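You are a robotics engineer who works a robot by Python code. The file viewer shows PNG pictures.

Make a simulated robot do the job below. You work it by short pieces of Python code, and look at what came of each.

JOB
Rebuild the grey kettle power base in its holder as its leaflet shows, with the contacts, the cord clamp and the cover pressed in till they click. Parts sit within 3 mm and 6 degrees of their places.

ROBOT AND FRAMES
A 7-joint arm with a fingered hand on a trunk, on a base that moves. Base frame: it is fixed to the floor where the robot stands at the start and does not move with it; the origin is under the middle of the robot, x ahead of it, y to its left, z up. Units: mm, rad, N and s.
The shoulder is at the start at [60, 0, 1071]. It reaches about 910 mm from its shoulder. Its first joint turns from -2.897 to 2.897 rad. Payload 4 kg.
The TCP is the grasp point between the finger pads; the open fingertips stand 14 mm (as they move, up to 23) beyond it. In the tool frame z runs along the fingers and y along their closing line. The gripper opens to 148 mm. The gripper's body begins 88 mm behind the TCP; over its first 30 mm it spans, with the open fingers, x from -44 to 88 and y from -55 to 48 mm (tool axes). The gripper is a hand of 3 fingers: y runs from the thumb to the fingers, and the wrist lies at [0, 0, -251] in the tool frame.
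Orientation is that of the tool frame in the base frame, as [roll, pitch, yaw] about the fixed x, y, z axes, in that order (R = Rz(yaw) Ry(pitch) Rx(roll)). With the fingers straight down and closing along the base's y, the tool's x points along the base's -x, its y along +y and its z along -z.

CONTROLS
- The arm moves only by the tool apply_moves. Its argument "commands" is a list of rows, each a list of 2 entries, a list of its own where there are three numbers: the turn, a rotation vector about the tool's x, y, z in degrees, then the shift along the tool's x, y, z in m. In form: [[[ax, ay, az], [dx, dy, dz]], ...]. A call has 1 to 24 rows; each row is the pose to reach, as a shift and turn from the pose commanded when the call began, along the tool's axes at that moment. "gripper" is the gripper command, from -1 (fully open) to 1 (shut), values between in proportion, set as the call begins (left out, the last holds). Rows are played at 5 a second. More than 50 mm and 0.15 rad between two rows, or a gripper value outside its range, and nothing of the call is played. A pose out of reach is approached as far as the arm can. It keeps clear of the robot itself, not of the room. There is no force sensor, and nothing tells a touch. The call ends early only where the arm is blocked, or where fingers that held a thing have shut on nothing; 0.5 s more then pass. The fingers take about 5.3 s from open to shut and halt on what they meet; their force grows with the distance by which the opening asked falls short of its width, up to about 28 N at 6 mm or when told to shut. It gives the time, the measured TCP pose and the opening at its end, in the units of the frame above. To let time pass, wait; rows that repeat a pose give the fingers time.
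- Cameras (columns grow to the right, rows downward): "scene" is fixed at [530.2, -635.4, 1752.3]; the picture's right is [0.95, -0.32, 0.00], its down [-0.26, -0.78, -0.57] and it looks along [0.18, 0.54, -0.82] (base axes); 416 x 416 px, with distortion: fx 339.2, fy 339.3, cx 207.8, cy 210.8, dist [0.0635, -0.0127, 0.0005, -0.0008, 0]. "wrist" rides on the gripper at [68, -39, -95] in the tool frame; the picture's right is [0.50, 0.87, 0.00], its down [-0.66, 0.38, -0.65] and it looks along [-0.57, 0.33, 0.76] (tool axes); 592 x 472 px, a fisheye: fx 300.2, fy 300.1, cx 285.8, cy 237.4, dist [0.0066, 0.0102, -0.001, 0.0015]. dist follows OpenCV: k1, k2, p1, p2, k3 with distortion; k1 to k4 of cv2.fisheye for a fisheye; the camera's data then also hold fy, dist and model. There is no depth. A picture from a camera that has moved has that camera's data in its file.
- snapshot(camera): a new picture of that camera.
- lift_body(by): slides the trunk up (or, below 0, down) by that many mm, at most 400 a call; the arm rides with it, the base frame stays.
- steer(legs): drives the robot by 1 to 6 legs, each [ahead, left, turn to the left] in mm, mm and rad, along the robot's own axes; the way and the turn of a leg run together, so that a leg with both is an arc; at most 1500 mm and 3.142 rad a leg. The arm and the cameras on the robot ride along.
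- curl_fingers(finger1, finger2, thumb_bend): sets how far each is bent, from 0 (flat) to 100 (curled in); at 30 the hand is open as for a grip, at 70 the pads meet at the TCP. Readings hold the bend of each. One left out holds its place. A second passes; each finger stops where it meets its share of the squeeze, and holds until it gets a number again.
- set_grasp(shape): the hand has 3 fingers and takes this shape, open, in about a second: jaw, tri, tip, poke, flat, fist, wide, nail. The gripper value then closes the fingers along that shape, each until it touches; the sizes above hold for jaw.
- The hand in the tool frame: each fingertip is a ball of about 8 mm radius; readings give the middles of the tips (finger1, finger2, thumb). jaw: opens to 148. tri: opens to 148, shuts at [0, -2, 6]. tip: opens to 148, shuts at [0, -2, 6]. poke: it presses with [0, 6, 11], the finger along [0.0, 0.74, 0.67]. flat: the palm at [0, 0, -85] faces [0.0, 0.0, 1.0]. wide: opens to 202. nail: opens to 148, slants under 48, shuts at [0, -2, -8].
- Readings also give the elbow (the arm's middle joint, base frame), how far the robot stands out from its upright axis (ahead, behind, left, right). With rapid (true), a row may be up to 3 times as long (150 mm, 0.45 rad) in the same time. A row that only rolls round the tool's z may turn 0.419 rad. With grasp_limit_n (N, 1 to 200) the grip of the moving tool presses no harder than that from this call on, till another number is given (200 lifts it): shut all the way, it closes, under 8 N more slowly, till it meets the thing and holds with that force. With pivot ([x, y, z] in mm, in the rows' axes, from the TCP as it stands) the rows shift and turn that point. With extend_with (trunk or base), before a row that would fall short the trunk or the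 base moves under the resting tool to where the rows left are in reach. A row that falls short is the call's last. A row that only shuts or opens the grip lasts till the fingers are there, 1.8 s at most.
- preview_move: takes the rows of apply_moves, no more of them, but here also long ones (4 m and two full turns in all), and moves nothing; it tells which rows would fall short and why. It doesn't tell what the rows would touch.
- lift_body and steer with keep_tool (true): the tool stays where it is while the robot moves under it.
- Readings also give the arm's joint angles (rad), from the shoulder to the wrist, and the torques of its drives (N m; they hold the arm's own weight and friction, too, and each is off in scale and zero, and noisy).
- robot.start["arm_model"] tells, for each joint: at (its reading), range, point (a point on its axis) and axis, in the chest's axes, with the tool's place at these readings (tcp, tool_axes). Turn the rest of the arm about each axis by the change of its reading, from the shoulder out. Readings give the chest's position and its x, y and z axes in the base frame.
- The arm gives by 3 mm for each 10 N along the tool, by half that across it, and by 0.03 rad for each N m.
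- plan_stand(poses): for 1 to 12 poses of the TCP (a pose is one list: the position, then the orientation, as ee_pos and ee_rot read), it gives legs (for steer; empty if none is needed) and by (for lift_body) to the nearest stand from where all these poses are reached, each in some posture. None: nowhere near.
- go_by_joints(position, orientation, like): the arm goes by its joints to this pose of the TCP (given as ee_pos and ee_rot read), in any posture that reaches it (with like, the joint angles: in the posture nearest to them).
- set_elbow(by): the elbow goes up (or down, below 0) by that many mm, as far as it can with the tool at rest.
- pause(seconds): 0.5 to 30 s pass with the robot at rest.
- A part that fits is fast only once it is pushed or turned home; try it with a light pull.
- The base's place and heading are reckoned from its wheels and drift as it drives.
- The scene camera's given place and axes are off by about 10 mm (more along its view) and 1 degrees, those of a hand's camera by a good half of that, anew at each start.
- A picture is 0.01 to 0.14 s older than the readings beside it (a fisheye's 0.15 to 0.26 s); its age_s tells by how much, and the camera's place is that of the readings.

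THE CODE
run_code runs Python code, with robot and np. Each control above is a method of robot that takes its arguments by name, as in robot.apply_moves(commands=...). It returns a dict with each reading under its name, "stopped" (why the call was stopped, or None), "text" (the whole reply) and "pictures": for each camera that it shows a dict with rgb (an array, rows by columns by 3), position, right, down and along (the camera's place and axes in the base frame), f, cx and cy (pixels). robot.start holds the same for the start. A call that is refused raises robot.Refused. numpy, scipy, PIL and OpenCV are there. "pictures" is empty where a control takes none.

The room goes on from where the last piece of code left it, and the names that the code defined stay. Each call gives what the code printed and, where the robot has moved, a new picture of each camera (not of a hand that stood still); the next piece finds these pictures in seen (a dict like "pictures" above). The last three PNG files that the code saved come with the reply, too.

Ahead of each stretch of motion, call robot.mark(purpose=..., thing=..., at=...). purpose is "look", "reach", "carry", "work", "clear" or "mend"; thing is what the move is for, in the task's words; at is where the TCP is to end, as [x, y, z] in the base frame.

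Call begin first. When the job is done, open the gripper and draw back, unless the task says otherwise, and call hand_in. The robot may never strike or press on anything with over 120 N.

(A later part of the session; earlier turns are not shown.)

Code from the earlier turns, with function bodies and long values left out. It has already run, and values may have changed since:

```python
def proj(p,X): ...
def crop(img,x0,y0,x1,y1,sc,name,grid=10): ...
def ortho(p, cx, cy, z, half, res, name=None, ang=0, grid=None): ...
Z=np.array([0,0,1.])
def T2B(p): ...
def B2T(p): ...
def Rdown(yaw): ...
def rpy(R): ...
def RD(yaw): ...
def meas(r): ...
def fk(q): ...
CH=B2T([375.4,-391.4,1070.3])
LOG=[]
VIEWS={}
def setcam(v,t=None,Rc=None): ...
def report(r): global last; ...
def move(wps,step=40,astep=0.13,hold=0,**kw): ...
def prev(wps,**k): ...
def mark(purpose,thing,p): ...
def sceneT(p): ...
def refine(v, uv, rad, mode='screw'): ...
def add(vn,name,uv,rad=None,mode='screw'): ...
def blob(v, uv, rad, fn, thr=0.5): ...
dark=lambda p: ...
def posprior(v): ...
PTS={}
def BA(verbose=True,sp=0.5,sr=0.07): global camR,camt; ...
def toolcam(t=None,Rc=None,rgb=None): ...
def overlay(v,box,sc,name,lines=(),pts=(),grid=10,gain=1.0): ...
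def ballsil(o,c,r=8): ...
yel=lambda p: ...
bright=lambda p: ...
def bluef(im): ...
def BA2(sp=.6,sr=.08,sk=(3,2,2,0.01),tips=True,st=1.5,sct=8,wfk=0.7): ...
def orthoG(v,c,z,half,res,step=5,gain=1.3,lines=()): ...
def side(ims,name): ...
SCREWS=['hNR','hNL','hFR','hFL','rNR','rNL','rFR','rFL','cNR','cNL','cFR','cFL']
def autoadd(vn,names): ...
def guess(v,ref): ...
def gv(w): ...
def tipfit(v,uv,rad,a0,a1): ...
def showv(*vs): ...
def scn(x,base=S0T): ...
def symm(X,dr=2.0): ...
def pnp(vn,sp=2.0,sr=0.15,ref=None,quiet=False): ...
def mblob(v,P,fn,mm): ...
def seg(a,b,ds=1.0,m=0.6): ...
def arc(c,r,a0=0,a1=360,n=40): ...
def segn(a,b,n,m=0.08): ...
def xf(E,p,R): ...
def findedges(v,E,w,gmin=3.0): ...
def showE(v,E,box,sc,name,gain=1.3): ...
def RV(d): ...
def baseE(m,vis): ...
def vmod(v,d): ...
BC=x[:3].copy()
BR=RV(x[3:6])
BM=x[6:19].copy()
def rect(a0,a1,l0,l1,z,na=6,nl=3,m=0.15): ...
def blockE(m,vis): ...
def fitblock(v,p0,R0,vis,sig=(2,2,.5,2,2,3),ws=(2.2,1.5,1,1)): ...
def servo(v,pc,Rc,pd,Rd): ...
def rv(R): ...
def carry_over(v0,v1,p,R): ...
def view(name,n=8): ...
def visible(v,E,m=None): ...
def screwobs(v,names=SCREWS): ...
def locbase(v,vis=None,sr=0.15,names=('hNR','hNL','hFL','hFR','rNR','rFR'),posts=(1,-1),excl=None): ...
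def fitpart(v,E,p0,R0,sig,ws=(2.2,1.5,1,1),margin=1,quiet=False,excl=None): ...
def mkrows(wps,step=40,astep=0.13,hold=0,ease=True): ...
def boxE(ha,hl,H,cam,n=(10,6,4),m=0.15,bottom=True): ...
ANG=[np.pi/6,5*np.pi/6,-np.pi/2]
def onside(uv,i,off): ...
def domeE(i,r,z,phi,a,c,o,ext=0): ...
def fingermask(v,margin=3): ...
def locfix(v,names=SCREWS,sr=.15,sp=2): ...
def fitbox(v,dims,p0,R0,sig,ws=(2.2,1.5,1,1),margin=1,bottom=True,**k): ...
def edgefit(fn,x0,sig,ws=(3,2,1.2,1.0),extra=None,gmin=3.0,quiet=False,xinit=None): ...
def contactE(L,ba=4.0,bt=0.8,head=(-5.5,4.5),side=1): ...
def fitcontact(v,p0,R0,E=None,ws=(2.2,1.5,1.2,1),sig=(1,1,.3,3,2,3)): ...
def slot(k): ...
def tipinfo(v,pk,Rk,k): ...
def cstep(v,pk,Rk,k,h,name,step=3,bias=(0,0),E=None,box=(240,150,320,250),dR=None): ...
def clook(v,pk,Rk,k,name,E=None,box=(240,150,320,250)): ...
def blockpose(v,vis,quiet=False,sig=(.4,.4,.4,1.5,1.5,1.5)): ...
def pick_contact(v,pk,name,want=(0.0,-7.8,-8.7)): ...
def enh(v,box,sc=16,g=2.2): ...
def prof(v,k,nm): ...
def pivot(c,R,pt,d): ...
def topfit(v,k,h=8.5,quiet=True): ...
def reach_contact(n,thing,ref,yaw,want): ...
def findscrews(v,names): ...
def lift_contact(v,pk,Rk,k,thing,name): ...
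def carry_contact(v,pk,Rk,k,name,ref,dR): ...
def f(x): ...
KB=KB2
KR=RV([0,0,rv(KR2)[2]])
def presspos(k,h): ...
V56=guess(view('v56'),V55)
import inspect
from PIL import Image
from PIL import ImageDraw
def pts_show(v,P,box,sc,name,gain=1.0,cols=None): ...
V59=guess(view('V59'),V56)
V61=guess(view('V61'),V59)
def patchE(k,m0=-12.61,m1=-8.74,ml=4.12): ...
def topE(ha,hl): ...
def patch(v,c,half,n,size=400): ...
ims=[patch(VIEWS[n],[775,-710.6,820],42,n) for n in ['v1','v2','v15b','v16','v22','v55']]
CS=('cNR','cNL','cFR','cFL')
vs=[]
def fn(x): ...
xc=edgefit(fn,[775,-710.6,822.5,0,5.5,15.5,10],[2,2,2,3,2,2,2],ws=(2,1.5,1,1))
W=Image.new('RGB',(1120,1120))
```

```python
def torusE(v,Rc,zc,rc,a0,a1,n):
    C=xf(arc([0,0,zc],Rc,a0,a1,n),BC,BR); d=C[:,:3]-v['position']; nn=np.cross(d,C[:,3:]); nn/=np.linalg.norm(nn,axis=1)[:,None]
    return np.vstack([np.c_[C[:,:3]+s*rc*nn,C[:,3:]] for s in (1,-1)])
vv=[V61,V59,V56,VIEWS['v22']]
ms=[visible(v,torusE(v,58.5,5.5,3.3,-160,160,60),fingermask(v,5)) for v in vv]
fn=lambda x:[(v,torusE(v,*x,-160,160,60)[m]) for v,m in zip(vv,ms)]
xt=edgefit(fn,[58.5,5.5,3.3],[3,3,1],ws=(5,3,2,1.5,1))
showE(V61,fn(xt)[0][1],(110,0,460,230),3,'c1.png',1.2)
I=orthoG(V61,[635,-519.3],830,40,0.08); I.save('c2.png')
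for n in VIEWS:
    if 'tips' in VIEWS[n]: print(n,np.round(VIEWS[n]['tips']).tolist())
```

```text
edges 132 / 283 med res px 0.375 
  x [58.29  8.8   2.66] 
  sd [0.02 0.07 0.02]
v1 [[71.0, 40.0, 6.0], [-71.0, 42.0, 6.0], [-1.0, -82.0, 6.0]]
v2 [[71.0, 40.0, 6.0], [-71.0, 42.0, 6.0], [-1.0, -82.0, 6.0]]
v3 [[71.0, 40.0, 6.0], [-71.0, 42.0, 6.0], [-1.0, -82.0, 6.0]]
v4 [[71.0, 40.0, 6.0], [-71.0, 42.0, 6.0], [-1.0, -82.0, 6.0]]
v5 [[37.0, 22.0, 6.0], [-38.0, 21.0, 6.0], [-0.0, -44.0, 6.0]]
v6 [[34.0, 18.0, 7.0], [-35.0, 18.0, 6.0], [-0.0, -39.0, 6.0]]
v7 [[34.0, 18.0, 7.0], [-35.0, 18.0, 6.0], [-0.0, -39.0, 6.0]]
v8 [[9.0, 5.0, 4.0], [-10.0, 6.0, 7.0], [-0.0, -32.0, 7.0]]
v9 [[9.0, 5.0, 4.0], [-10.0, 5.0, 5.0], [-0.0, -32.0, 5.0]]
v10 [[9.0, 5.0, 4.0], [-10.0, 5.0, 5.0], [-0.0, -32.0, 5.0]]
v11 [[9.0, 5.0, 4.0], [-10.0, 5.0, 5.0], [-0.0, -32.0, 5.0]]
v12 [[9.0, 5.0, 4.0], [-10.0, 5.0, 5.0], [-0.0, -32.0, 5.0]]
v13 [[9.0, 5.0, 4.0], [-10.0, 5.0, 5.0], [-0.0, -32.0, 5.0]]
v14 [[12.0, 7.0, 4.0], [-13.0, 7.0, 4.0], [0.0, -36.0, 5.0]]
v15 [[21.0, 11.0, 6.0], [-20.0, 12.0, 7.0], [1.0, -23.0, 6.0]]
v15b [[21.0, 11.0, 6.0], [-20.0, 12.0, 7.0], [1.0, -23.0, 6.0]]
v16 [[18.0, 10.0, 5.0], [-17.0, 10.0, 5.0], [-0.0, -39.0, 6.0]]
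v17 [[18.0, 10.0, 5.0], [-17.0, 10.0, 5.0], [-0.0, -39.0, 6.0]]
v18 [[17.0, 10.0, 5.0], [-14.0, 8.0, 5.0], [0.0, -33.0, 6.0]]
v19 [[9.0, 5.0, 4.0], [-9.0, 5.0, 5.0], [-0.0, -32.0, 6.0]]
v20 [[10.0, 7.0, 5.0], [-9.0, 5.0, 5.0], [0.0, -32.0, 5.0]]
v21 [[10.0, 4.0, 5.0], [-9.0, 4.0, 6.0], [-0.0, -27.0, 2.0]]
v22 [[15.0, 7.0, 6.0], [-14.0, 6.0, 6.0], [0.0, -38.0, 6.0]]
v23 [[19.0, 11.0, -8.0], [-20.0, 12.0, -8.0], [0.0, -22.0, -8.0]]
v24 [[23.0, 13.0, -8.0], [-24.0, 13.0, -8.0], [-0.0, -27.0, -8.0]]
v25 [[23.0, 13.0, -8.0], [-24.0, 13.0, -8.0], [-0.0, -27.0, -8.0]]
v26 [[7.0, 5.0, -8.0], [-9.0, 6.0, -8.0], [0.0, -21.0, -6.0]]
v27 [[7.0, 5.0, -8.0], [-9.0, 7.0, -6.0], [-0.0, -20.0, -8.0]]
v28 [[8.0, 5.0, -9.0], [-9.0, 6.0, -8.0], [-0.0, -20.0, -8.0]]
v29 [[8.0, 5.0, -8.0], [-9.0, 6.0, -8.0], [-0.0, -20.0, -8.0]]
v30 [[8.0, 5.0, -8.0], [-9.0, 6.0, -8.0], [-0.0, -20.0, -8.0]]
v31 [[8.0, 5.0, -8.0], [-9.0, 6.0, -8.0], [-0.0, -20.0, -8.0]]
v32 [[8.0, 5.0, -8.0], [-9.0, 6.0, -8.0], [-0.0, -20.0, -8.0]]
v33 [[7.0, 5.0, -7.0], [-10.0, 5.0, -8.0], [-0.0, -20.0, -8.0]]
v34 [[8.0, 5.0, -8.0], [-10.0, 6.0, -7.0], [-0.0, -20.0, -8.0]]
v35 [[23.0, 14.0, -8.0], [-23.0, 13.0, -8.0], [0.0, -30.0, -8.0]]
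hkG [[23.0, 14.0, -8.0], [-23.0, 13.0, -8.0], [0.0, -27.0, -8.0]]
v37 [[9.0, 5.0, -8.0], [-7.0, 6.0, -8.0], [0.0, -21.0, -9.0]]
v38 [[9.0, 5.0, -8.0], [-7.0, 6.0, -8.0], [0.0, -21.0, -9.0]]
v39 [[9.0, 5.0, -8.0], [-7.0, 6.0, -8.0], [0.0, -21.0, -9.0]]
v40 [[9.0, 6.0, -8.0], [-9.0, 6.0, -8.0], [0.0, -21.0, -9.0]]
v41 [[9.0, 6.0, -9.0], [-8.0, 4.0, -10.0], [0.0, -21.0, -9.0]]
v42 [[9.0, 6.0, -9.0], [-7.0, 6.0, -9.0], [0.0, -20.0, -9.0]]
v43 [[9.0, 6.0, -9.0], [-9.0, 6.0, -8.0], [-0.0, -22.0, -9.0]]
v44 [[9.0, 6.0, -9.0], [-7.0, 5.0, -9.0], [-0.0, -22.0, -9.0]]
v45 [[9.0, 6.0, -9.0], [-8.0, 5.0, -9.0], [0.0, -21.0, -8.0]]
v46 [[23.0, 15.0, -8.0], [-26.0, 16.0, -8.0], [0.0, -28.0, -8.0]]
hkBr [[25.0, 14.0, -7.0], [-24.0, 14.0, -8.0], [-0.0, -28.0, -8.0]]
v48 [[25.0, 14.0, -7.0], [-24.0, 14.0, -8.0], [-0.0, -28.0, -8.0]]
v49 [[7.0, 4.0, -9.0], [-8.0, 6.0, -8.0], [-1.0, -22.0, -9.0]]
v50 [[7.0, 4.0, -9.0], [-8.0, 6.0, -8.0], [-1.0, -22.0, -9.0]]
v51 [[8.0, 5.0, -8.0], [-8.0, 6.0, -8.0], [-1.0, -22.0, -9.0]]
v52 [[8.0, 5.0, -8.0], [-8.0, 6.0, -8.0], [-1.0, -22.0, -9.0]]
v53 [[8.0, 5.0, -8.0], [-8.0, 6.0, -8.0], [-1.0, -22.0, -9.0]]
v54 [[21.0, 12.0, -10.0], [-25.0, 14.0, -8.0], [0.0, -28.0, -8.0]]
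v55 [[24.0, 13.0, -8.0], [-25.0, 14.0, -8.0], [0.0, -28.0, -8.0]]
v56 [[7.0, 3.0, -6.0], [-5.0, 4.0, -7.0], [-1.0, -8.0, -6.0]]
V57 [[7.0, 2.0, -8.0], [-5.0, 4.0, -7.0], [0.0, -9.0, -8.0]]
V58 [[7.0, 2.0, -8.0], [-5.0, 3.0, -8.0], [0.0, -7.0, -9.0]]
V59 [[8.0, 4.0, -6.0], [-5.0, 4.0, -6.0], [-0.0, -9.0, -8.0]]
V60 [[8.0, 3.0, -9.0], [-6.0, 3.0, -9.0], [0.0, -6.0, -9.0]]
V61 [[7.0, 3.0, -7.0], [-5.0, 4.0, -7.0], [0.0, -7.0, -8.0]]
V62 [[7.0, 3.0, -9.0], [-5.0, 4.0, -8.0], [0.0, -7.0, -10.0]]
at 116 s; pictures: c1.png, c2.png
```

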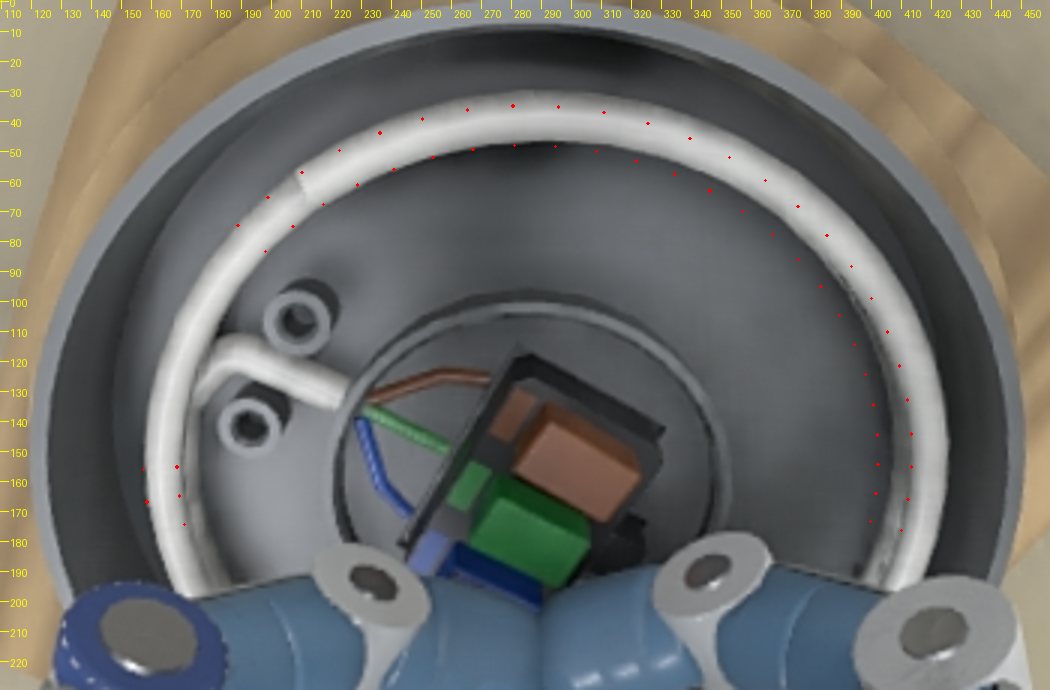

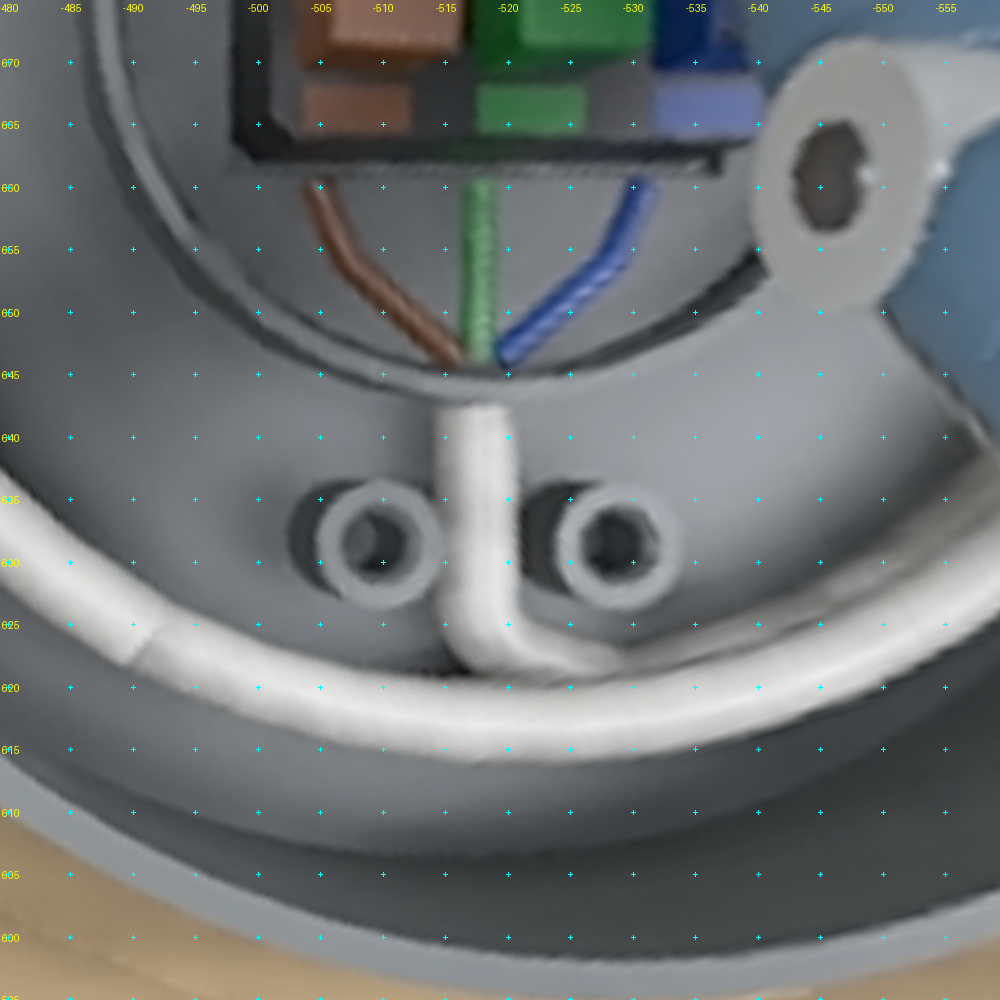

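```python
pup=presspos(-1,30)+[1,-3,0]
mark('clear','blue contact',pup)
r=move([(presspos(-1,11),None,11),(pup,None,20)])
V63=guess(view('V63'),V61); locbase(V63)
def heads(v,ks=(1,0,-1),kp=(1,0,-1),edge=True):
    E=np.vstack([patchE(k) for k in kp]+([segn([-11,20.16,0],[11,20.16,0],14)] if edge else []))
    p,R,EE=fitpart(v,E,KB+[.2,-.7,0],KR,(1,1,.05,.05,.05,.5),ws=(2,1.5,1),quiet=True); print('block',p-KB,rv(R@KR.T),'cam',v['position']-KB); out=[EE]
    for k in ks:
        s=p+R@[0,k*13.61,0]
        try:
            q,Q,E2=fitpart(v,topE(7.8,4.6),s+[0,0,8.5],R,(.15,.08,2,.5,.5,2),ws=(2,1.5,1),quiet=True); out.append(E2); print('  contact',k,R.T@(q-s),rv(R.T@Q))
        except Exception: print(k,'hidden')
    return np.vstack(out)
E=heads(V63); u=proj(V63,KB).astype(int); showE(V63,E,(u[0]-50,u[1]-45,u[0]+50,u[1]+55),9,'c1.png',1.6)
CL=np.array([775.2,-710.6,822.6])
ph=np.array([762.6,-709.5,852])
prev([(np.array([700,-565,884.]),None,35),(np.array([735,-650,882.]),None,45),(ph,None,40)])
```

```text
t 117.4 stopped None | cmd [ 686.37 -533.94  864.09] meas-cmd [-0.87 -0.4   0.31] fk-cmd [ 0.48 -0.97  0.4 ] chest [0.19 0.57 1.2 ]
  rot err [-0.06  0.09  0.09] w 0.0 bend [74.0, 75.0, 64.0] tips [[6.8, 3.5, -7.6], [-4.7, 4.6, -7.6], [-0.4, -6.4, -7.7]]
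  q [-0.368, 0.515, -0.576, 2.079, 0.445, 0.668, -0.506] tau [-0.11, -10.37, -1.88, -4.1, -0.02, 0.02, 0.01]
hand [ 686.36 -536.26  863.67] p-cmd [-0.   -2.32 -0.42] p-fk [-0.08 -1.52 -0.79] rot-cmd [-0.32 -0.24  0.37] {}
block [ 0.15 -0.78  0.  ] [ 0.    0.   -0.72] cam [-33.98  54.95 139.07]
  contact 1 [ 0.03 -0.06  8.32] [-0.01  0.5  -2.07]
  contact 0 [0.12 0.04 8.42] [-0.41  0.17 -0.15]
  contact -1 [ 0.13 -0.    8.37] [-0.34  0.32  0.37]
10 every row is in reach
fingertips at the last pose, as now bent (base frame): [[946.0, -428.0, 859.0], [951.0, -439.0, 859.0], [939.0, -438.0, 860.0]]
at 117 s; pictures: scene, wrist, c1.png
```

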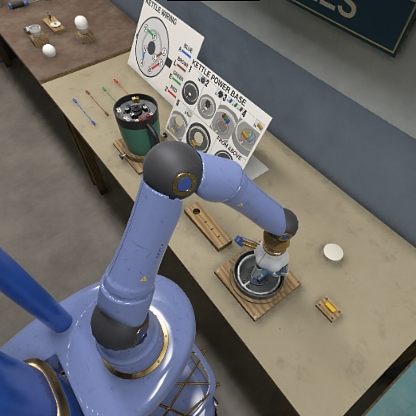

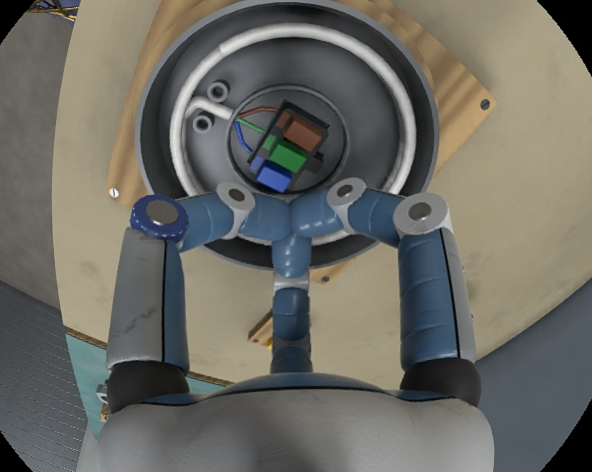

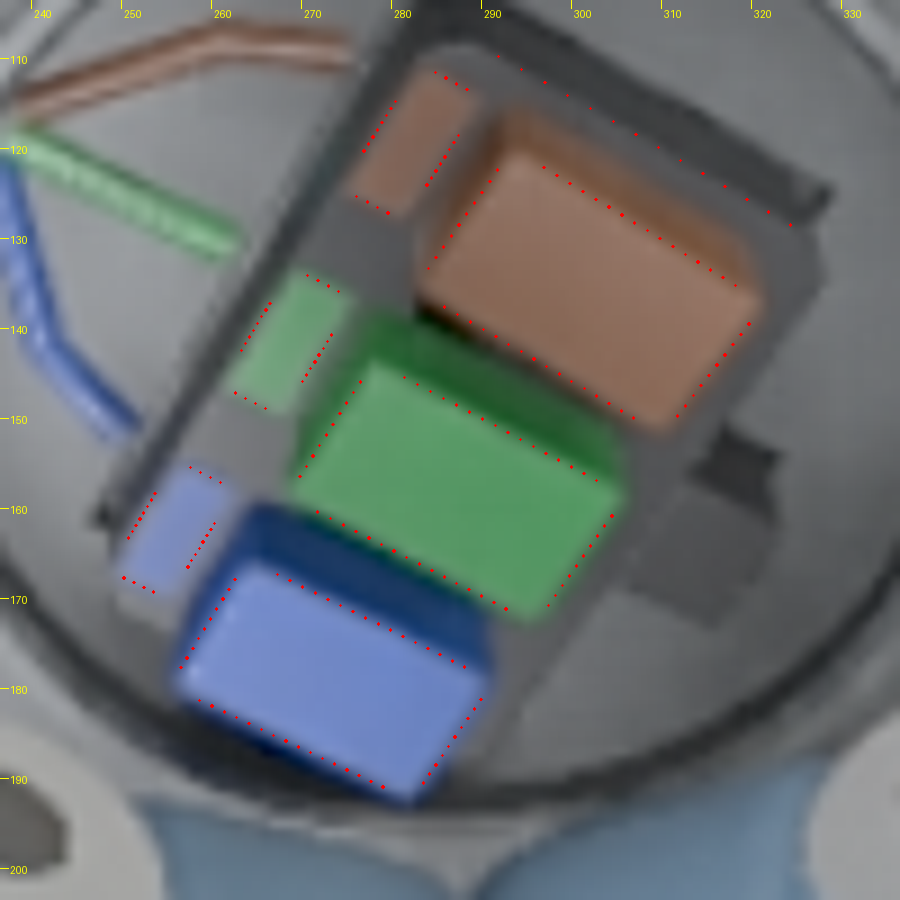

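```python
def heads2(v,ks,kp,h0,edge=True,off=(.2,-.7,0)):
    E=np.vstack([patchE(k) for k in kp]+([segn([-11,20.16,0],[11,20.16,0],14)] if edge else []))
    p,R,EE=fitpart(v,E,KB+off,KR,(1,1,.05,.05,.05,.5),ws=(2,1.5,1),quiet=True); print('block',p-KB,rv(R@KR.T),'cam',v['position']-KB); out=[EE]
    for k,h in zip(ks,h0):
        s=p+R@[0,k*13.61,0]
        try:
            q,Q,E2=fitpart(v,topE(7.8,4.6),s+[0,0,h],R,(.4,.1,2,1,1,4),ws=(2,1.5,1),quiet=True); out.append(E2); print('  contact',k,R.T@(q-s),rv(R.T@Q),len(E2))
        except Exception: print(k,'hidden')
    return np.vstack(out)
for n,ks,kp,h0,fn_ in [('v55',(1,0,-1),(1,0),(9.5,9.5,8.5),'c1.png'),('v46',(0,-1),(1,),(9.5,8.5),'c2.png'),('v35',(-1,),(1,0),(9,),'c3.png')]:
    v=VIEWS[n]; print(n); E=heads2(v,ks,kp,h0,off=(0,-.3,0)); u=proj(v,KB).astype(int); showE(v,E,(u[0]-55,u[1]-45,u[0]+55,u[1]+55),8,fn_,1.6)
for n in ['v51','v52','v53','v56','V57','V58']:
    print(n); heads2(VIEWS[n],(-1,),(1,),(8.5,),off=(0,-.3,0))
```

```text
v55
block [-0.03 -0.01  0.  ] [ 0.   -0.   -0.01] cam [-50.54  84.49 119.49]
  contact 1 [ 0.42  0.01 10.15] [-0.16  0.33 -3.25] 52
  contact 0 [0.4  0.02 9.51] [-1.19  0.3  -0.94] 52
  contact -1 [0.11 0.   8.64] [ 0.4  -0.19 -0.09] 41
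v46
block [ 0.18 -0.71  0.  ] [ 0.   -0.    0.11] cam [-40.2   83.52 104.05]
  contact 0 [-0.11 -0.   10.04] [-1.38  0.98  2.53] 52
  contact -1 [ 0.05 -0.01  8.67] [-0.29  0.51 -0.76] 52
v35
block [ 0.04 -0.48  0.  ] [ 0.   -0.   -0.35] cam [-41.84  63.94 103.52]
  contact -1 [0.17 0.   8.59] [-0.42  1.48 -1.55] 52
v51
block [ 0.22 -0.71  0.  ] [0.   0.   0.21] cam [-47.38  94.37 112.65]
  contact -1 [ 0.02 -0.02  8.79] [ 0.01  1.01 -1.06] 42
v52
block [ 0.32 -0.69  0.  ] [0.   0.   0.05] cam [-47.94  94.41 107.59]
  contact -1 [-0.15 -0.02  8.75] [-0.9   0.88 -1.36] 52
v53
block [-0.   -0.85  0.  ] [ 0.   -0.   -0.41] cam [-47.3   93.48 104.05]
  contact -1 [ 0.3  -0.    8.59] [-0.72  1.01 -1.04] 52
v56
block [ 0.05 -0.21  0.  ] [ 0.   -0.   -0.04] cam [-34.8   85.85 123.16]
  contact -1 [-0.02  0.    8.67] [-0.25  0.19 -4.96] 28
V57
block [-0.03 -0.51  0.  ] [ 0.   -0.   -0.69] cam [-34.67  85.71 117.34]
  contact -1 [0.64 0.01 8.27] [ 1.33  1.02 -1.14] 52
V58
block [-0.04 -0.73  0.  ] [ 0.   -0.   -0.51] cam [-33.99  84.99 116.39]
  contact -1 [0.47 0.   8.38] [ 0.62  0.26 -1.62] 47
at 117 s; pictures: c1.png, c2.png, c3.png
```

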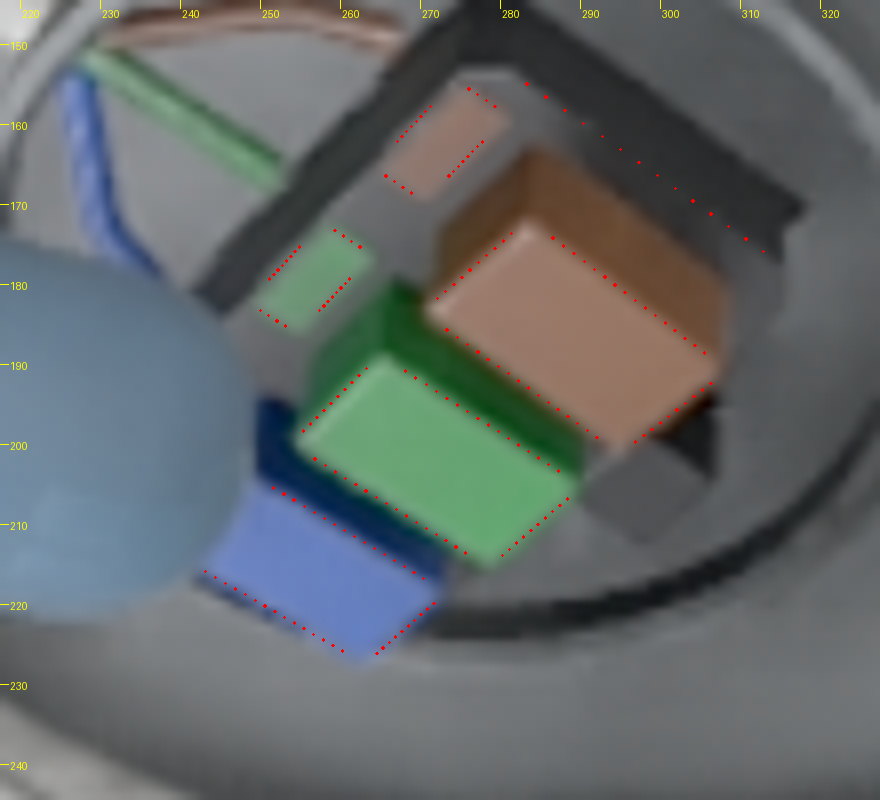

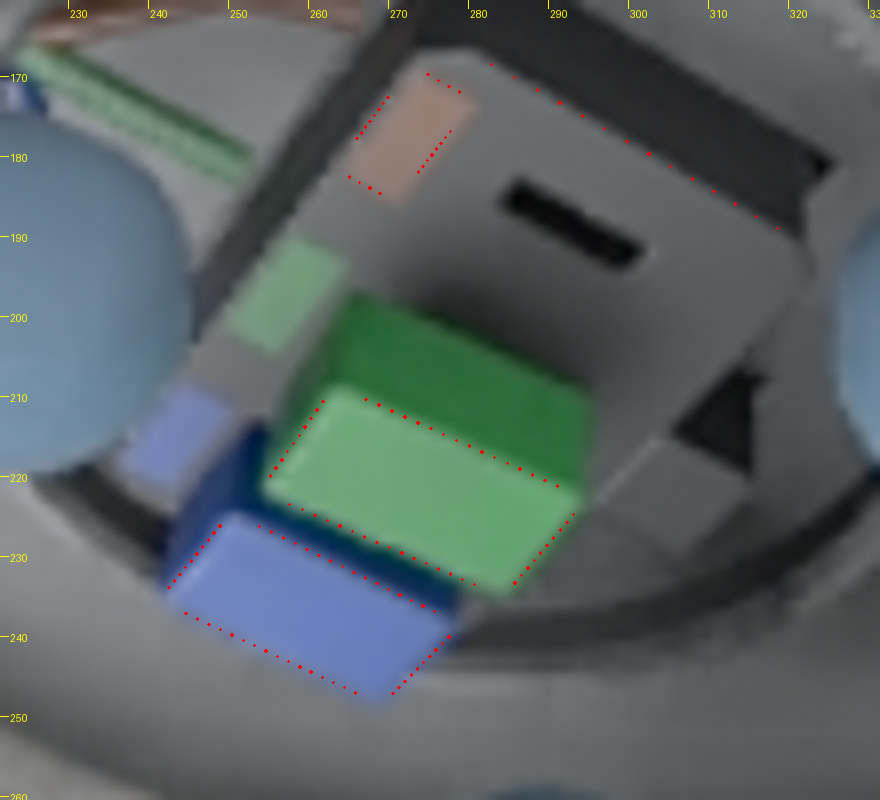

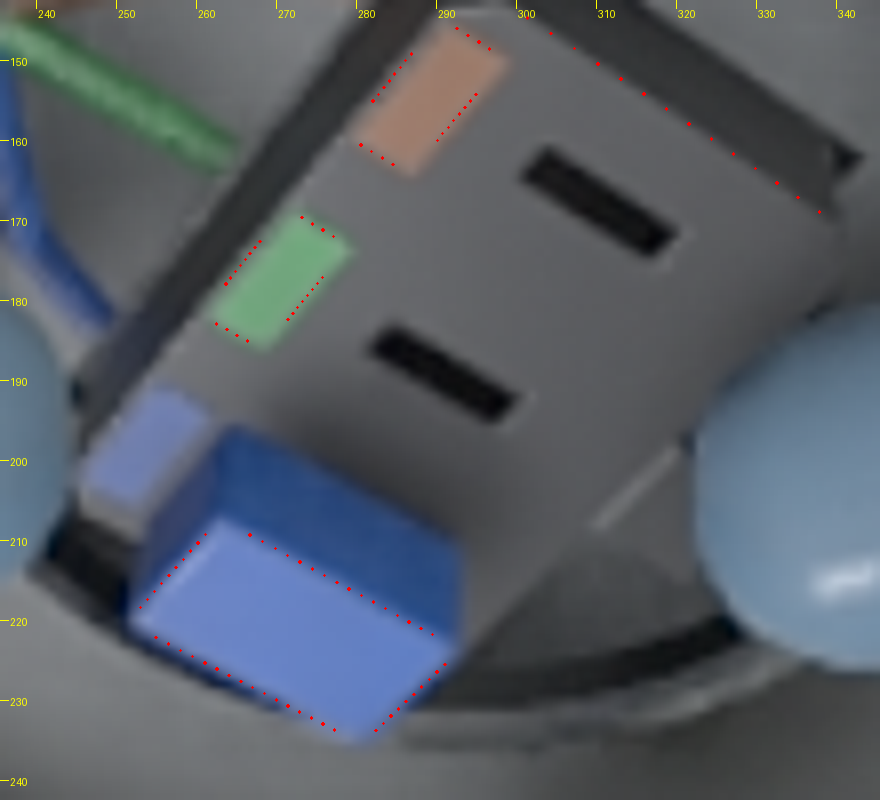

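```python
for c,R,r in LOG:
    if 660<c[0]<700 and -540<c[1]<-495 and c[2]<852 and r['time_s']>45:
        p,_=meas(r); pf,_=fk(r['joint angles'])
        print(r['time_s'],c,'m',np.round((p-c)[2],1),'fk',np.round((pf+CH-c)[2],1),r['joint torques'][:4],np.round(r['fingertips'])[:,2],r['bend'])
for n in ['v29','v30','v31','v32','v33','v34','v35','v39','v40','v41','v42','v43','v44','v45','v46','v51','v52','v53','v54','v56','V57','V58']:
    v=VIEWS[n]; print(n,v['cmd'][0],v['p']-v['cmd'][0])
W=Image.new('RGB',(1200,800))
for i,n in enumerate(['v30','v31','v32','v33','v34','v35']):
    W.paste(patch(VIEWS[n],slot(-1)+[0,0,4],22,n),((i%3)*400,(i//3)*400))
W.save('c1.png')
```

```text
57.7 [ 682.72 -531.1   848.77] m 0.1 fk 0.2 [-0.17, -11.59, -2.26, -3.6] [-8. -8. -8.] [74.0, 73.0, 56.0]
58.8 [ 683.58 -529.94  843.97] m 0.5 fk 0.4 [0.49, -11.01, -2.1, -3.81] [-8. -8. -8.] [74.0, 73.0, 56.0]
59.9 [ 684.13 -530.24  840.37] m 0.7 fk 0.3 [0.07, -11.48, -1.85, -3.73] [-8. -8. -8.] [74.0, 73.0, 56.0]
61.2 [ 683.53 -530.64  834.17] m 0.9 fk 1.1 [-0.16, -11.6, -1.95, -3.63] [-8. -8. -8.] [74.0, 73.0, 56.0]
62.4 [ 683.53 -530.94  831.97] m 2.0 fk 1.4 [-0.18, -10.25, -1.48, -3.56] [-7. -8. -8.] [74.0, 73.0, 56.0]
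63.3 [ 683.53 -530.94  834.67] m -1.8 fk 0.6 [0.04, -11.83, -1.87, -3.7] [-8. -7. -8.] [74.0, 73.0, 56.0]
64.6 [ 683.53 -530.94  834.67] m -1.7 fk 0.6 [0.18, -11.49, -1.87, -3.69] [-8. -8. -8.] [65.0, 64.0, 51.0]
76.0 [ 683.44 -518.34  846.99] m 1.6 fk 1.2 [0.21, -11.87, -1.63, -3.52] [-8. -8. -9.] [73.0, 74.0, 56.0]
76.9 [ 682.78 -519.05  841.82] m 0.9 fk 1.6 [0.09, -11.53, -1.79, -3.72] [-8. -8. -9.] [73.0, 73.0, 56.0]
78.2 [ 682.88 -519.6   838.62] m 3.0 fk 2.8 [-0.11, -9.68, -1.23, -2.58] [ -9. -10.  -9.] [74.0, 74.0, 56.0]
79.1 [ 682.63 -518.85  840.52] m 2.3 fk 1.4 [0.01, -9.95, -0.73, -2.81] [-9. -9. -9.] [74.0, 74.0, 56.0]
80.1 [ 682.63 -518.4   842.22] m 1.9 fk 2.2 [-0.13, -11.37, -1.66, -3.85] [-9. -8. -9.] [74.0, 73.0, 56.0]
81.2 [ 682.63 -518.45  839.02] m 2.9 fk 3.0 [-0.47, -10.36, -0.93, -2.7] [-9. -9. -9.] [74.0, 74.0, 56.0]
83.2 [ 682.65 -517.06  837.68] m 1.8 fk 2.4 [-0.42, -9.32, -0.82, -2.35] [-9. -9. -8.] [74.0, 74.0, 56.0]
84.6 [ 682.65 -517.06  837.68] m -0.2 fk 1.5 [0.16, -11.56, -2.14, -3.52] [-8. -8. -8.] [64.0, 62.0, 52.0]
96.2 [ 684.65 -501.66  847.89] m 1.1 fk 1.4 [-0.19, -11.13, -2.2, -3.49] [-8. -8. -9.] [74.0, 74.0, 55.0]
97.1 [ 684.65 -501.91  842.69] m 1.3 fk 0.8 [0.1, -11.58, -2.07, -3.59] [-8. -8. -9.] [74.0, 74.0, 55.0]
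98.4 [ 685.   -502.46  838.89] m 1.7 fk 1.5 [0.43, -10.94, -1.81, -3.55] [-8. -8. -9.] [74.0, 74.0, 55.0]
99.3 [ 685.   -502.46  836.29] m 0.6 fk 1.8 [0.44, -10.92, -1.56, -3.74] [-8. -8. -9.] [74.0, 74.0, 55.0]
100.8 [ 685.   -502.46  836.29] m 3.0 fk 2.4 [-1.43, -11.7, 0.63, -4.06] [-10.  -8.  -8.] [66.0, 64.0, 52.0]
106.4 [ 685.27 -503.72  848.09] m -0.3 fk 1.3 [0.11, -11.39, -1.58, -3.87] [-6. -7. -6.] [74.0, 75.0, 64.0]
107.9 [ 685.27 -503.72  839.59] m 4.3 fk 4.1 [0.24, -8.75, -1.18, -2.36] [-8. -7. -8.] [74.0, 75.0, 64.0]
109.0 [ 685.27 -503.72  835.59] m 6.9 fk 6.3 [0.12, -6.17, -0.43, -1.13] [-8. -8. -9.] [74.0, 75.0, 64.0]
110.9 [ 685.32 -517.33  848.09] m 1.3 fk 1.0 [0.01, -11.14, -1.81, -3.83] [-6. -6. -8.] [74.0, 75.0, 64.0]
112.6 [ 685.32 -517.33  834.59] m 6.6 fk 6.0 [0.21, -6.22, -0.42, -0.74] [-9. -9. -9.] [75.0, 76.0, 64.0]
114.5 [ 685.37 -530.94  848.09] m 0.3 fk 0.4 [-0.03, -11.03, -1.97, -3.95] [-7. -7. -8.] [74.0, 75.0, 64.0]
116.1 [ 685.37 -530.64  834.59] m 8.3 fk 6.6 [0.47, -5.5, -1.19, -0.29] [ -9.  -8. -10.] [75.0, 75.0, 64.0]
v29 [ 682.72 -531.1   848.77] [-0.09 -3.07 -0.57]
v30 [ 683.58 -529.94  843.97] [-0.41 -2.7  -0.6 ]
v31 [ 684.13 -530.24  840.37] [ 0.22 -2.11 -0.59]
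v32 [ 683.53 -530.64  834.17] [ 0.03 -1.68  0.42]
v33 [ 683.53 -530.94  831.97] [ 0.67 -1.89  1.02]
v34 [ 683.53 -530.94  834.67] [ 0.53 -1.78 -0.79]
v35 [ 683.53 -530.94  834.67] [ 0.61 -1.74 -0.24]
v39 [ 683.44 -518.34  846.99] [ 0.7  -1.93  0.56]
v40 [ 682.78 -519.05  841.82] [ 0.43 -1.58  0.11]
v41 [ 682.88 -519.6   838.62] [ 0.68 -2.42  1.63]
v42 [ 682.63 -518.85  840.52] [ 0.24 -2.65  0.04]
v43 [ 682.63 -518.4   842.22] [ 0.24 -1.77 -0.01]
v44 [ 682.63 -518.45  839.02] [ 0.26 -1.99  1.41]
v45 [ 682.65 -517.06  837.68] [ 0.27 -2.4   1.46]
v46 [ 682.65 -517.06  837.68] [-0.33 -1.49 -0.07]
v51 [ 684.65 -501.66  847.89] [ 0.35 -1.48 -0.26]
v52 [ 684.65 -501.91  842.69] [-0.19 -1.1  -0.17]
v53 [ 685.   -502.46  838.89] [-0.05 -1.65  0.14]
v54 [ 685.   -502.46  836.29] [-0.43 -3.    1.17]
v56 [ 685.27 -503.72  848.09] [-0.06 -1.67 -0.45]
V57 [ 685.27 -503.72  839.59] [-0.02 -1.87  2.23]
V58 [ 685.27 -503.72  835.59] [ 0.72 -2.61  5.33]
v30 [276.4  202.54] 140.06074574859528
v31 [273.39 206.72] 137.10692593127322
v32 [274.02 215.04] 133.44063784842783
v33 [273.18 216.1 ] 131.75057696652038
v34 [273.44 215.04] 132.52821974223963
v35 [273.34 214.21] 132.9426875509674
at 117 s; pictures: c1.png
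```

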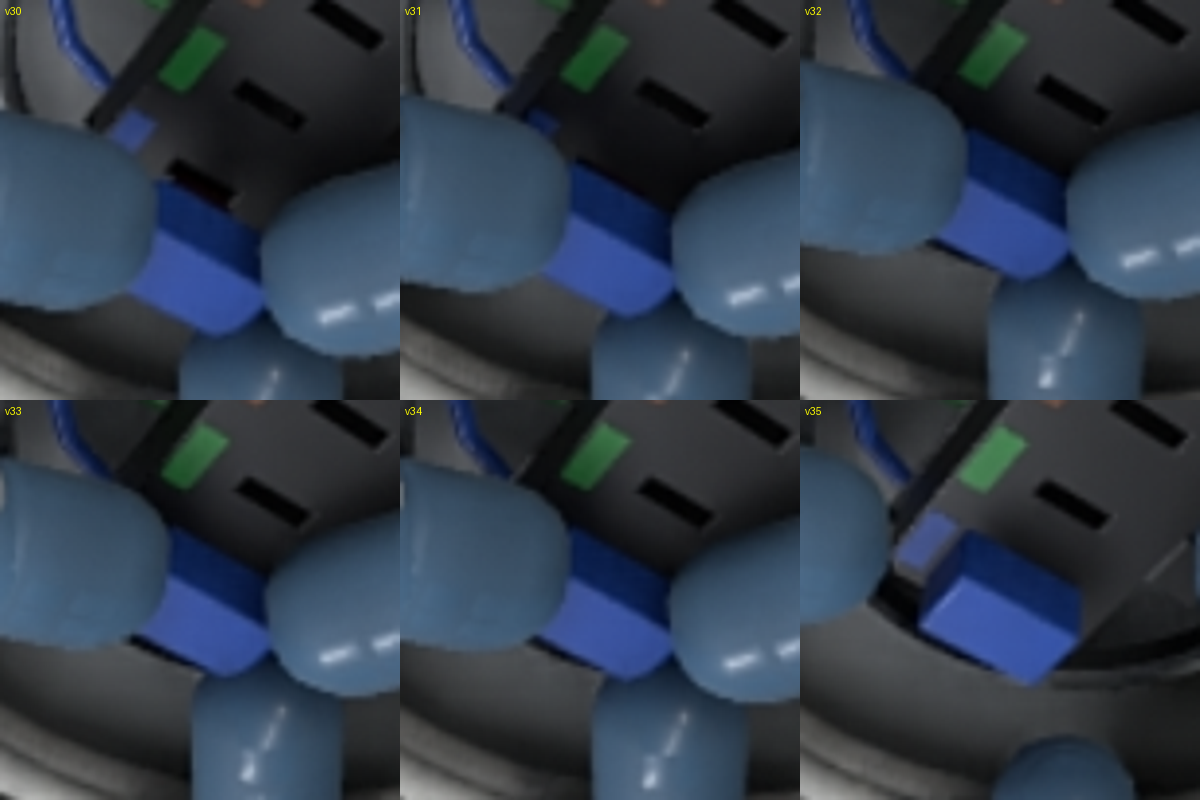

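```python
mark('reach','cord clamp',[762.6,-709.5,826.5])
r=move([(np.array([697,-555,886.]),None,35),(np.array([735,-650,884.]),None,45),(ph,None,40)],gripper=gv(66))
r=robot.curl_fingers(finger1=56,finger2=56,thumb_bend=38); report(r)
V64=guess(view('V64'),V63)
```

```text
t 119.3 stopped None | cmd [ 762.6 -709.5  852. ] meas-cmd [-0.48 -1.61 -0.8 ] fk-cmd [ 0.53 -2.25  0.04] chest [0.25 0.44 1.1 ]
  rot err [-0.06  0.21  0.09] w 66.3 bend [53.0, 53.0, 48.0] tips [[35.7, 21.2, 1.6], [-35.7, 21.2, 1.7], [-0.7, -41.3, 2.6]]
  q [0.079, 0.817, -0.538, 1.562, 0.492, 0.902, -0.791] tau [-0.06, -15.76, -2.59, -4.6, 0.02, -0.03, -0.02]
t 120.6 stopped None | cmd [ 762.6 -709.5  852. ] meas-cmd [-0.45 -1.52 -0.5 ] fk-cmd [ 0.53 -1.2   0.02] chest [0.16 0.47 1.1 ]
  rot err [-0.06  0.21  0.09] w 62.5 bend [56.0, 55.0, 45.0] tips [[29.7, 18.2, 4.8], [-30.7, 17.1, 5.6], [-0.5, -53.3, 4.1]]
  q [0.077, 0.815, -0.538, 1.566, 0.494, 0.899, -0.789] tau [-0.16, -15.05, -2.62, -4.78, -0.06, 0.07, 0.02]
at 121 s; pictures: scene, wrist
```

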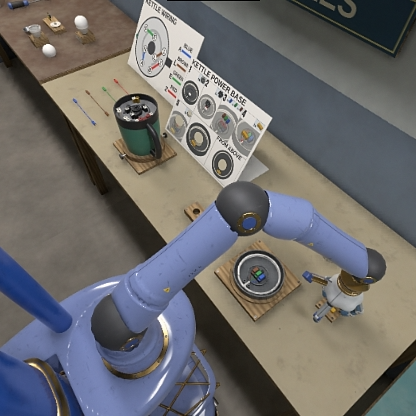

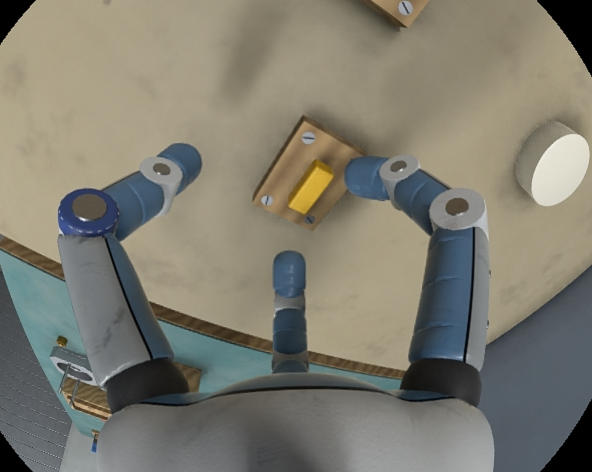

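```python
print(V64['tips'])
ob=locfix(V64,names=('cNR','cNL','cFR','hFR'))
p,R,E=fitbox(V64,(5.7,14.7,9.7),CL,np.eye(3),(2,2,.3,.3,.3,3),ws=(3,2,1.2,1)); print(p,rv(R))
def fn(x):
    return [(V64,xf(boxE(x[4],x[5],x[6],np.array([-50,70,120.]),n=(8,16,4)),x[:3],RV([0,0,x[3]])))]
x=edgefit(fn,np.r_[p,rv(R)[2],5.7,14.7,9.7],[1,1,.1,2,1,1,1],ws=(1.5,1,1))
showE(V64,fn(x)[0][1],(240,105,400,290),5,'c1.png',1.2)
crop(V64['rgb'],500,105,592,220,8,'c2.png')
```

```text
[[ 29.7  18.2   4.8]
 [-30.7  17.1   5.6]
 [ -0.5 -53.3   4.1]]
hand [ 762.9  -712.89  850.61] p-cmd [ 0.3  -3.39 -1.39] p-fk [ 0.06 -2.09 -1.25] rot-cmd [-0.21 -0.13 -0.07] {'cNR': 0.13, 'cNL': 0.46, 'cFR': 0.07, 'hFR': 0.35}
edges 86 / 88 med res px 0.096 
  x [-0.04 -0.01 -0.26  0.06 -0.03  0.14] 
  sd [0.1  0.11 0.23 0.23 0.27 0.3 ]
[ 775.16 -710.61  822.34] [ 0.06 -0.03  0.14]
edges 77 / 80 med res px 0.098 
  x [ 775.14 -710.58  822.34   -0.09    5.7    14.67    9.66] 
  sd [0.06 0.08 0.1  0.29 0.04 0.06 0.19]
at 121 s; pictures: c1.png, c2.png
```

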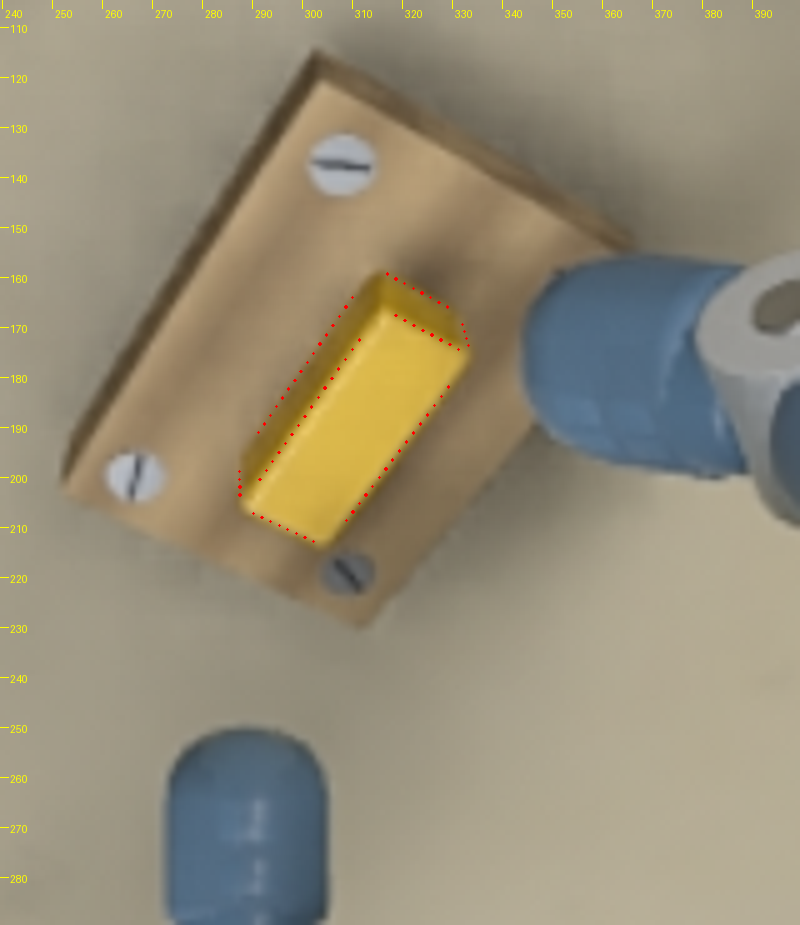

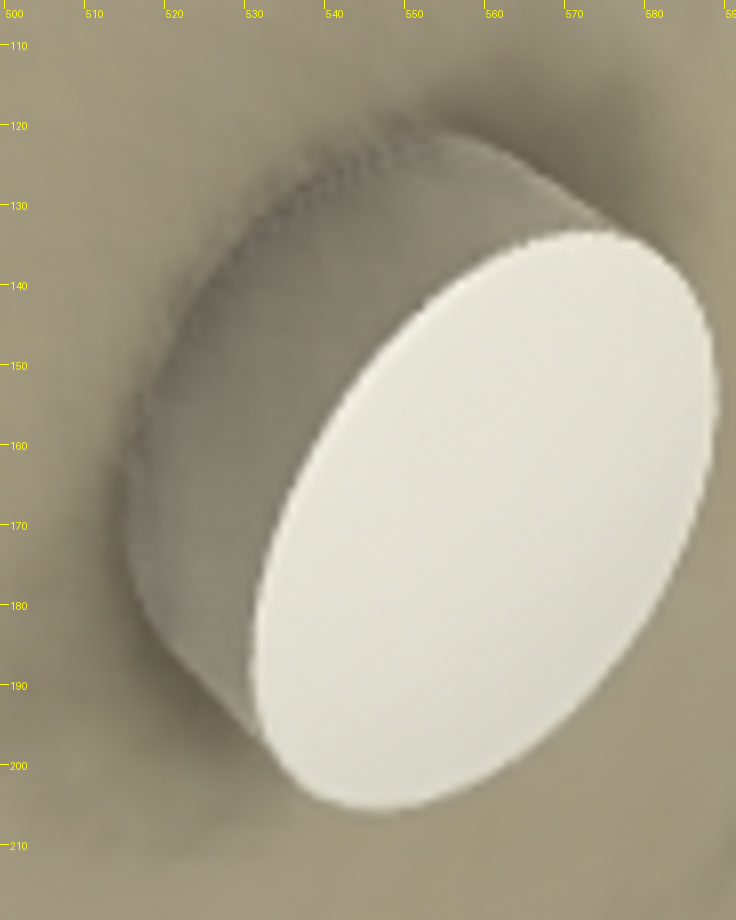

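```python
CL=np.array([775.15,-710.6,822.35]); CD=(5.7,14.67,9.66)
tgt=np.array([762.8,-710.6,826.2]); pc=tgt-(V64['p']-V64['cmd'][0])+[0,-.3,0]
mark('reach','cord clamp',pc)
r=move([(pc,None,14)],grasp_limit_n=14)
V65=guess(view('V65'),V64); ob=locfix(V65,names=('cNR','cNL','cFR','hFR'))
p,R,E=fitbox(V65,CD,CL,np.eye(3),(2,2,.3,.3,.3,3),ws=(3,2,1.2,1)); print(p,rv(R))
showE(V65,E,(230,125,400,300),5,'c1.png',1.2)
```

```text
t 121.8 stopped None | cmd [ 762.5  -707.51  827.59] meas-cmd [ 0.37 -0.37  0.91] fk-cmd [1.6  0.32 0.45] chest [0.19 0.57 1.1 ]
  rot err [-0.06  0.21  0.09] w 75.7 bend [56.0, 56.0, 40.0] tips [[28.5, 17.6, 5.7], [-28.8, 17.4, 6.1], [-0.1, -69.0, 6.1]]
  q [0.087, 0.853, -0.511, 1.574, 0.511, 0.85, -0.798] tau [-0.11, -15.67, -2.52, -4.22, -0.06, 0.01, 0.01]
hand [ 762.31 -711.11  826.85] p-cmd [-0.19 -3.6  -0.74] p-fk [-1.42 -3.71 -1.32] rot-cmd [-0.08 -0.09 -0.13] {'cNR': 0.44, 'cNL': 0.23, 'cFR': 0.53, 'hFR': 0.18}
edges 85 / 88 med res px 0.106 
  x [-0.21 -0.07  0.15 -0.12 -0.06 -0.16] 
  sd [0.11 0.12 0.21 0.21 0.26 0.28]
[ 774.94 -710.67  822.5 ] [-0.12 -0.06 -0.16]
at 122 s; pictures: scene, wrist, c1.png
```

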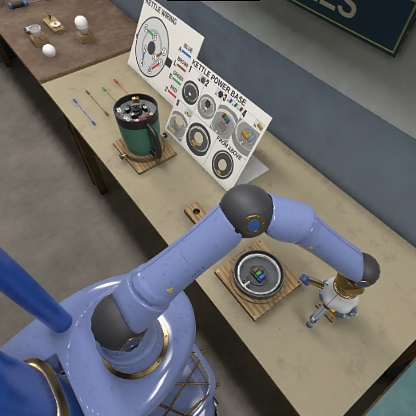

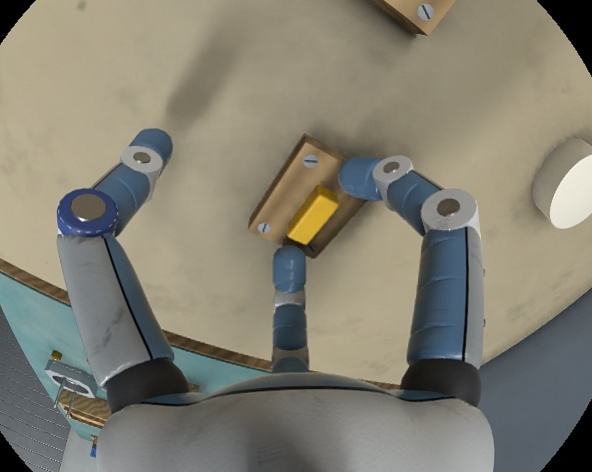

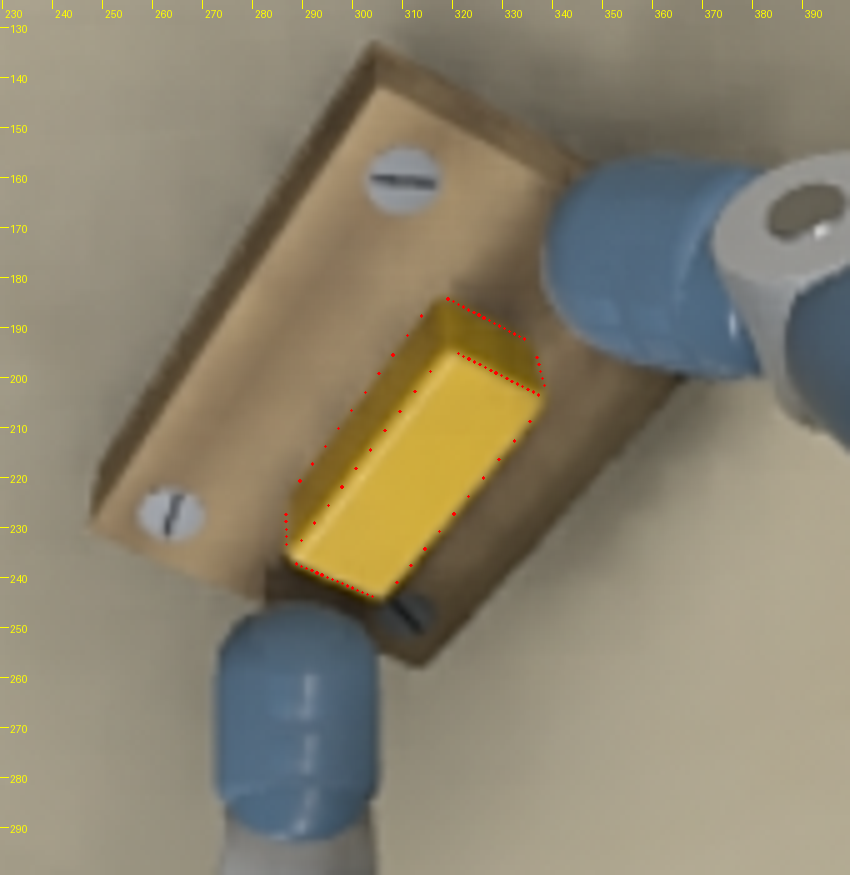

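```python
def ballE(v,c,rad,d0,span,n=24):
    # silhouette arc of a ball, centred on direction d0
    w=c-v['position']; D=np.linalg.norm(w); w/=D; e1=d0-w*(d0@w); e1/=np.linalg.norm(e1); e2=np.cross(w,e1)
    t=np.radians(np.linspace(-span,span,n)); rr=rad*np.sqrt(1-(rad/D)**2); cc=c-w*rad**2/D
    return np.c_[cc+rr*(np.outer(np.cos(t),e1)+np.outer(np.sin(t),e2)),-np.outer(np.sin(t),e1)+np.outer(np.cos(t),e2)]
def tipfit(v,i):
    an=ANG[i]; e=np.array([np.cos(an),np.sin(an),0]); X=v['tips'][i]; r0=np.hypot(*X[:2])
    d0=v['R']@(-e*.6+Z*.8)
    fn=lambda x:[(v,ballE(v,v['p']+v['R']@(e*x[0]+Z*x[1]),x[2],d0,75))]
    x=edgefit(fn,[r0+1.5,X[2],8.3],[3,3,1],ws=(3,2,1),quiet=True); print('tip',i,'read',round(r0,1),X[2],'fit',x); return fn(x)[0][1]
E=np.vstack([tipfit(V65,i) for i in (0,1,2)])
showE(V65,E,(120,110,400,300),4,'c1.png',1.2)
for i in (0,1,2): tipfit(V64,i)
```

```text
tip 0 read 33.5 5.7 fit [34.31  6.8   7.86]
tip 1 read 33.6 6.1 fit [34.7   5.1   9.37]
tip 2 read 69.0 6.1 fit [69.29  7.88  8.28]
tip 0 read 34.8 4.8 fit [38.61  4.7   9.4 ]
tip 1 read 35.1 5.6 fit [36.98  3.47  9.38]
tip 2 read 53.3 4.1 fit [54.5   3.7   9.17]
at 122 s; pictures: c1.png
```

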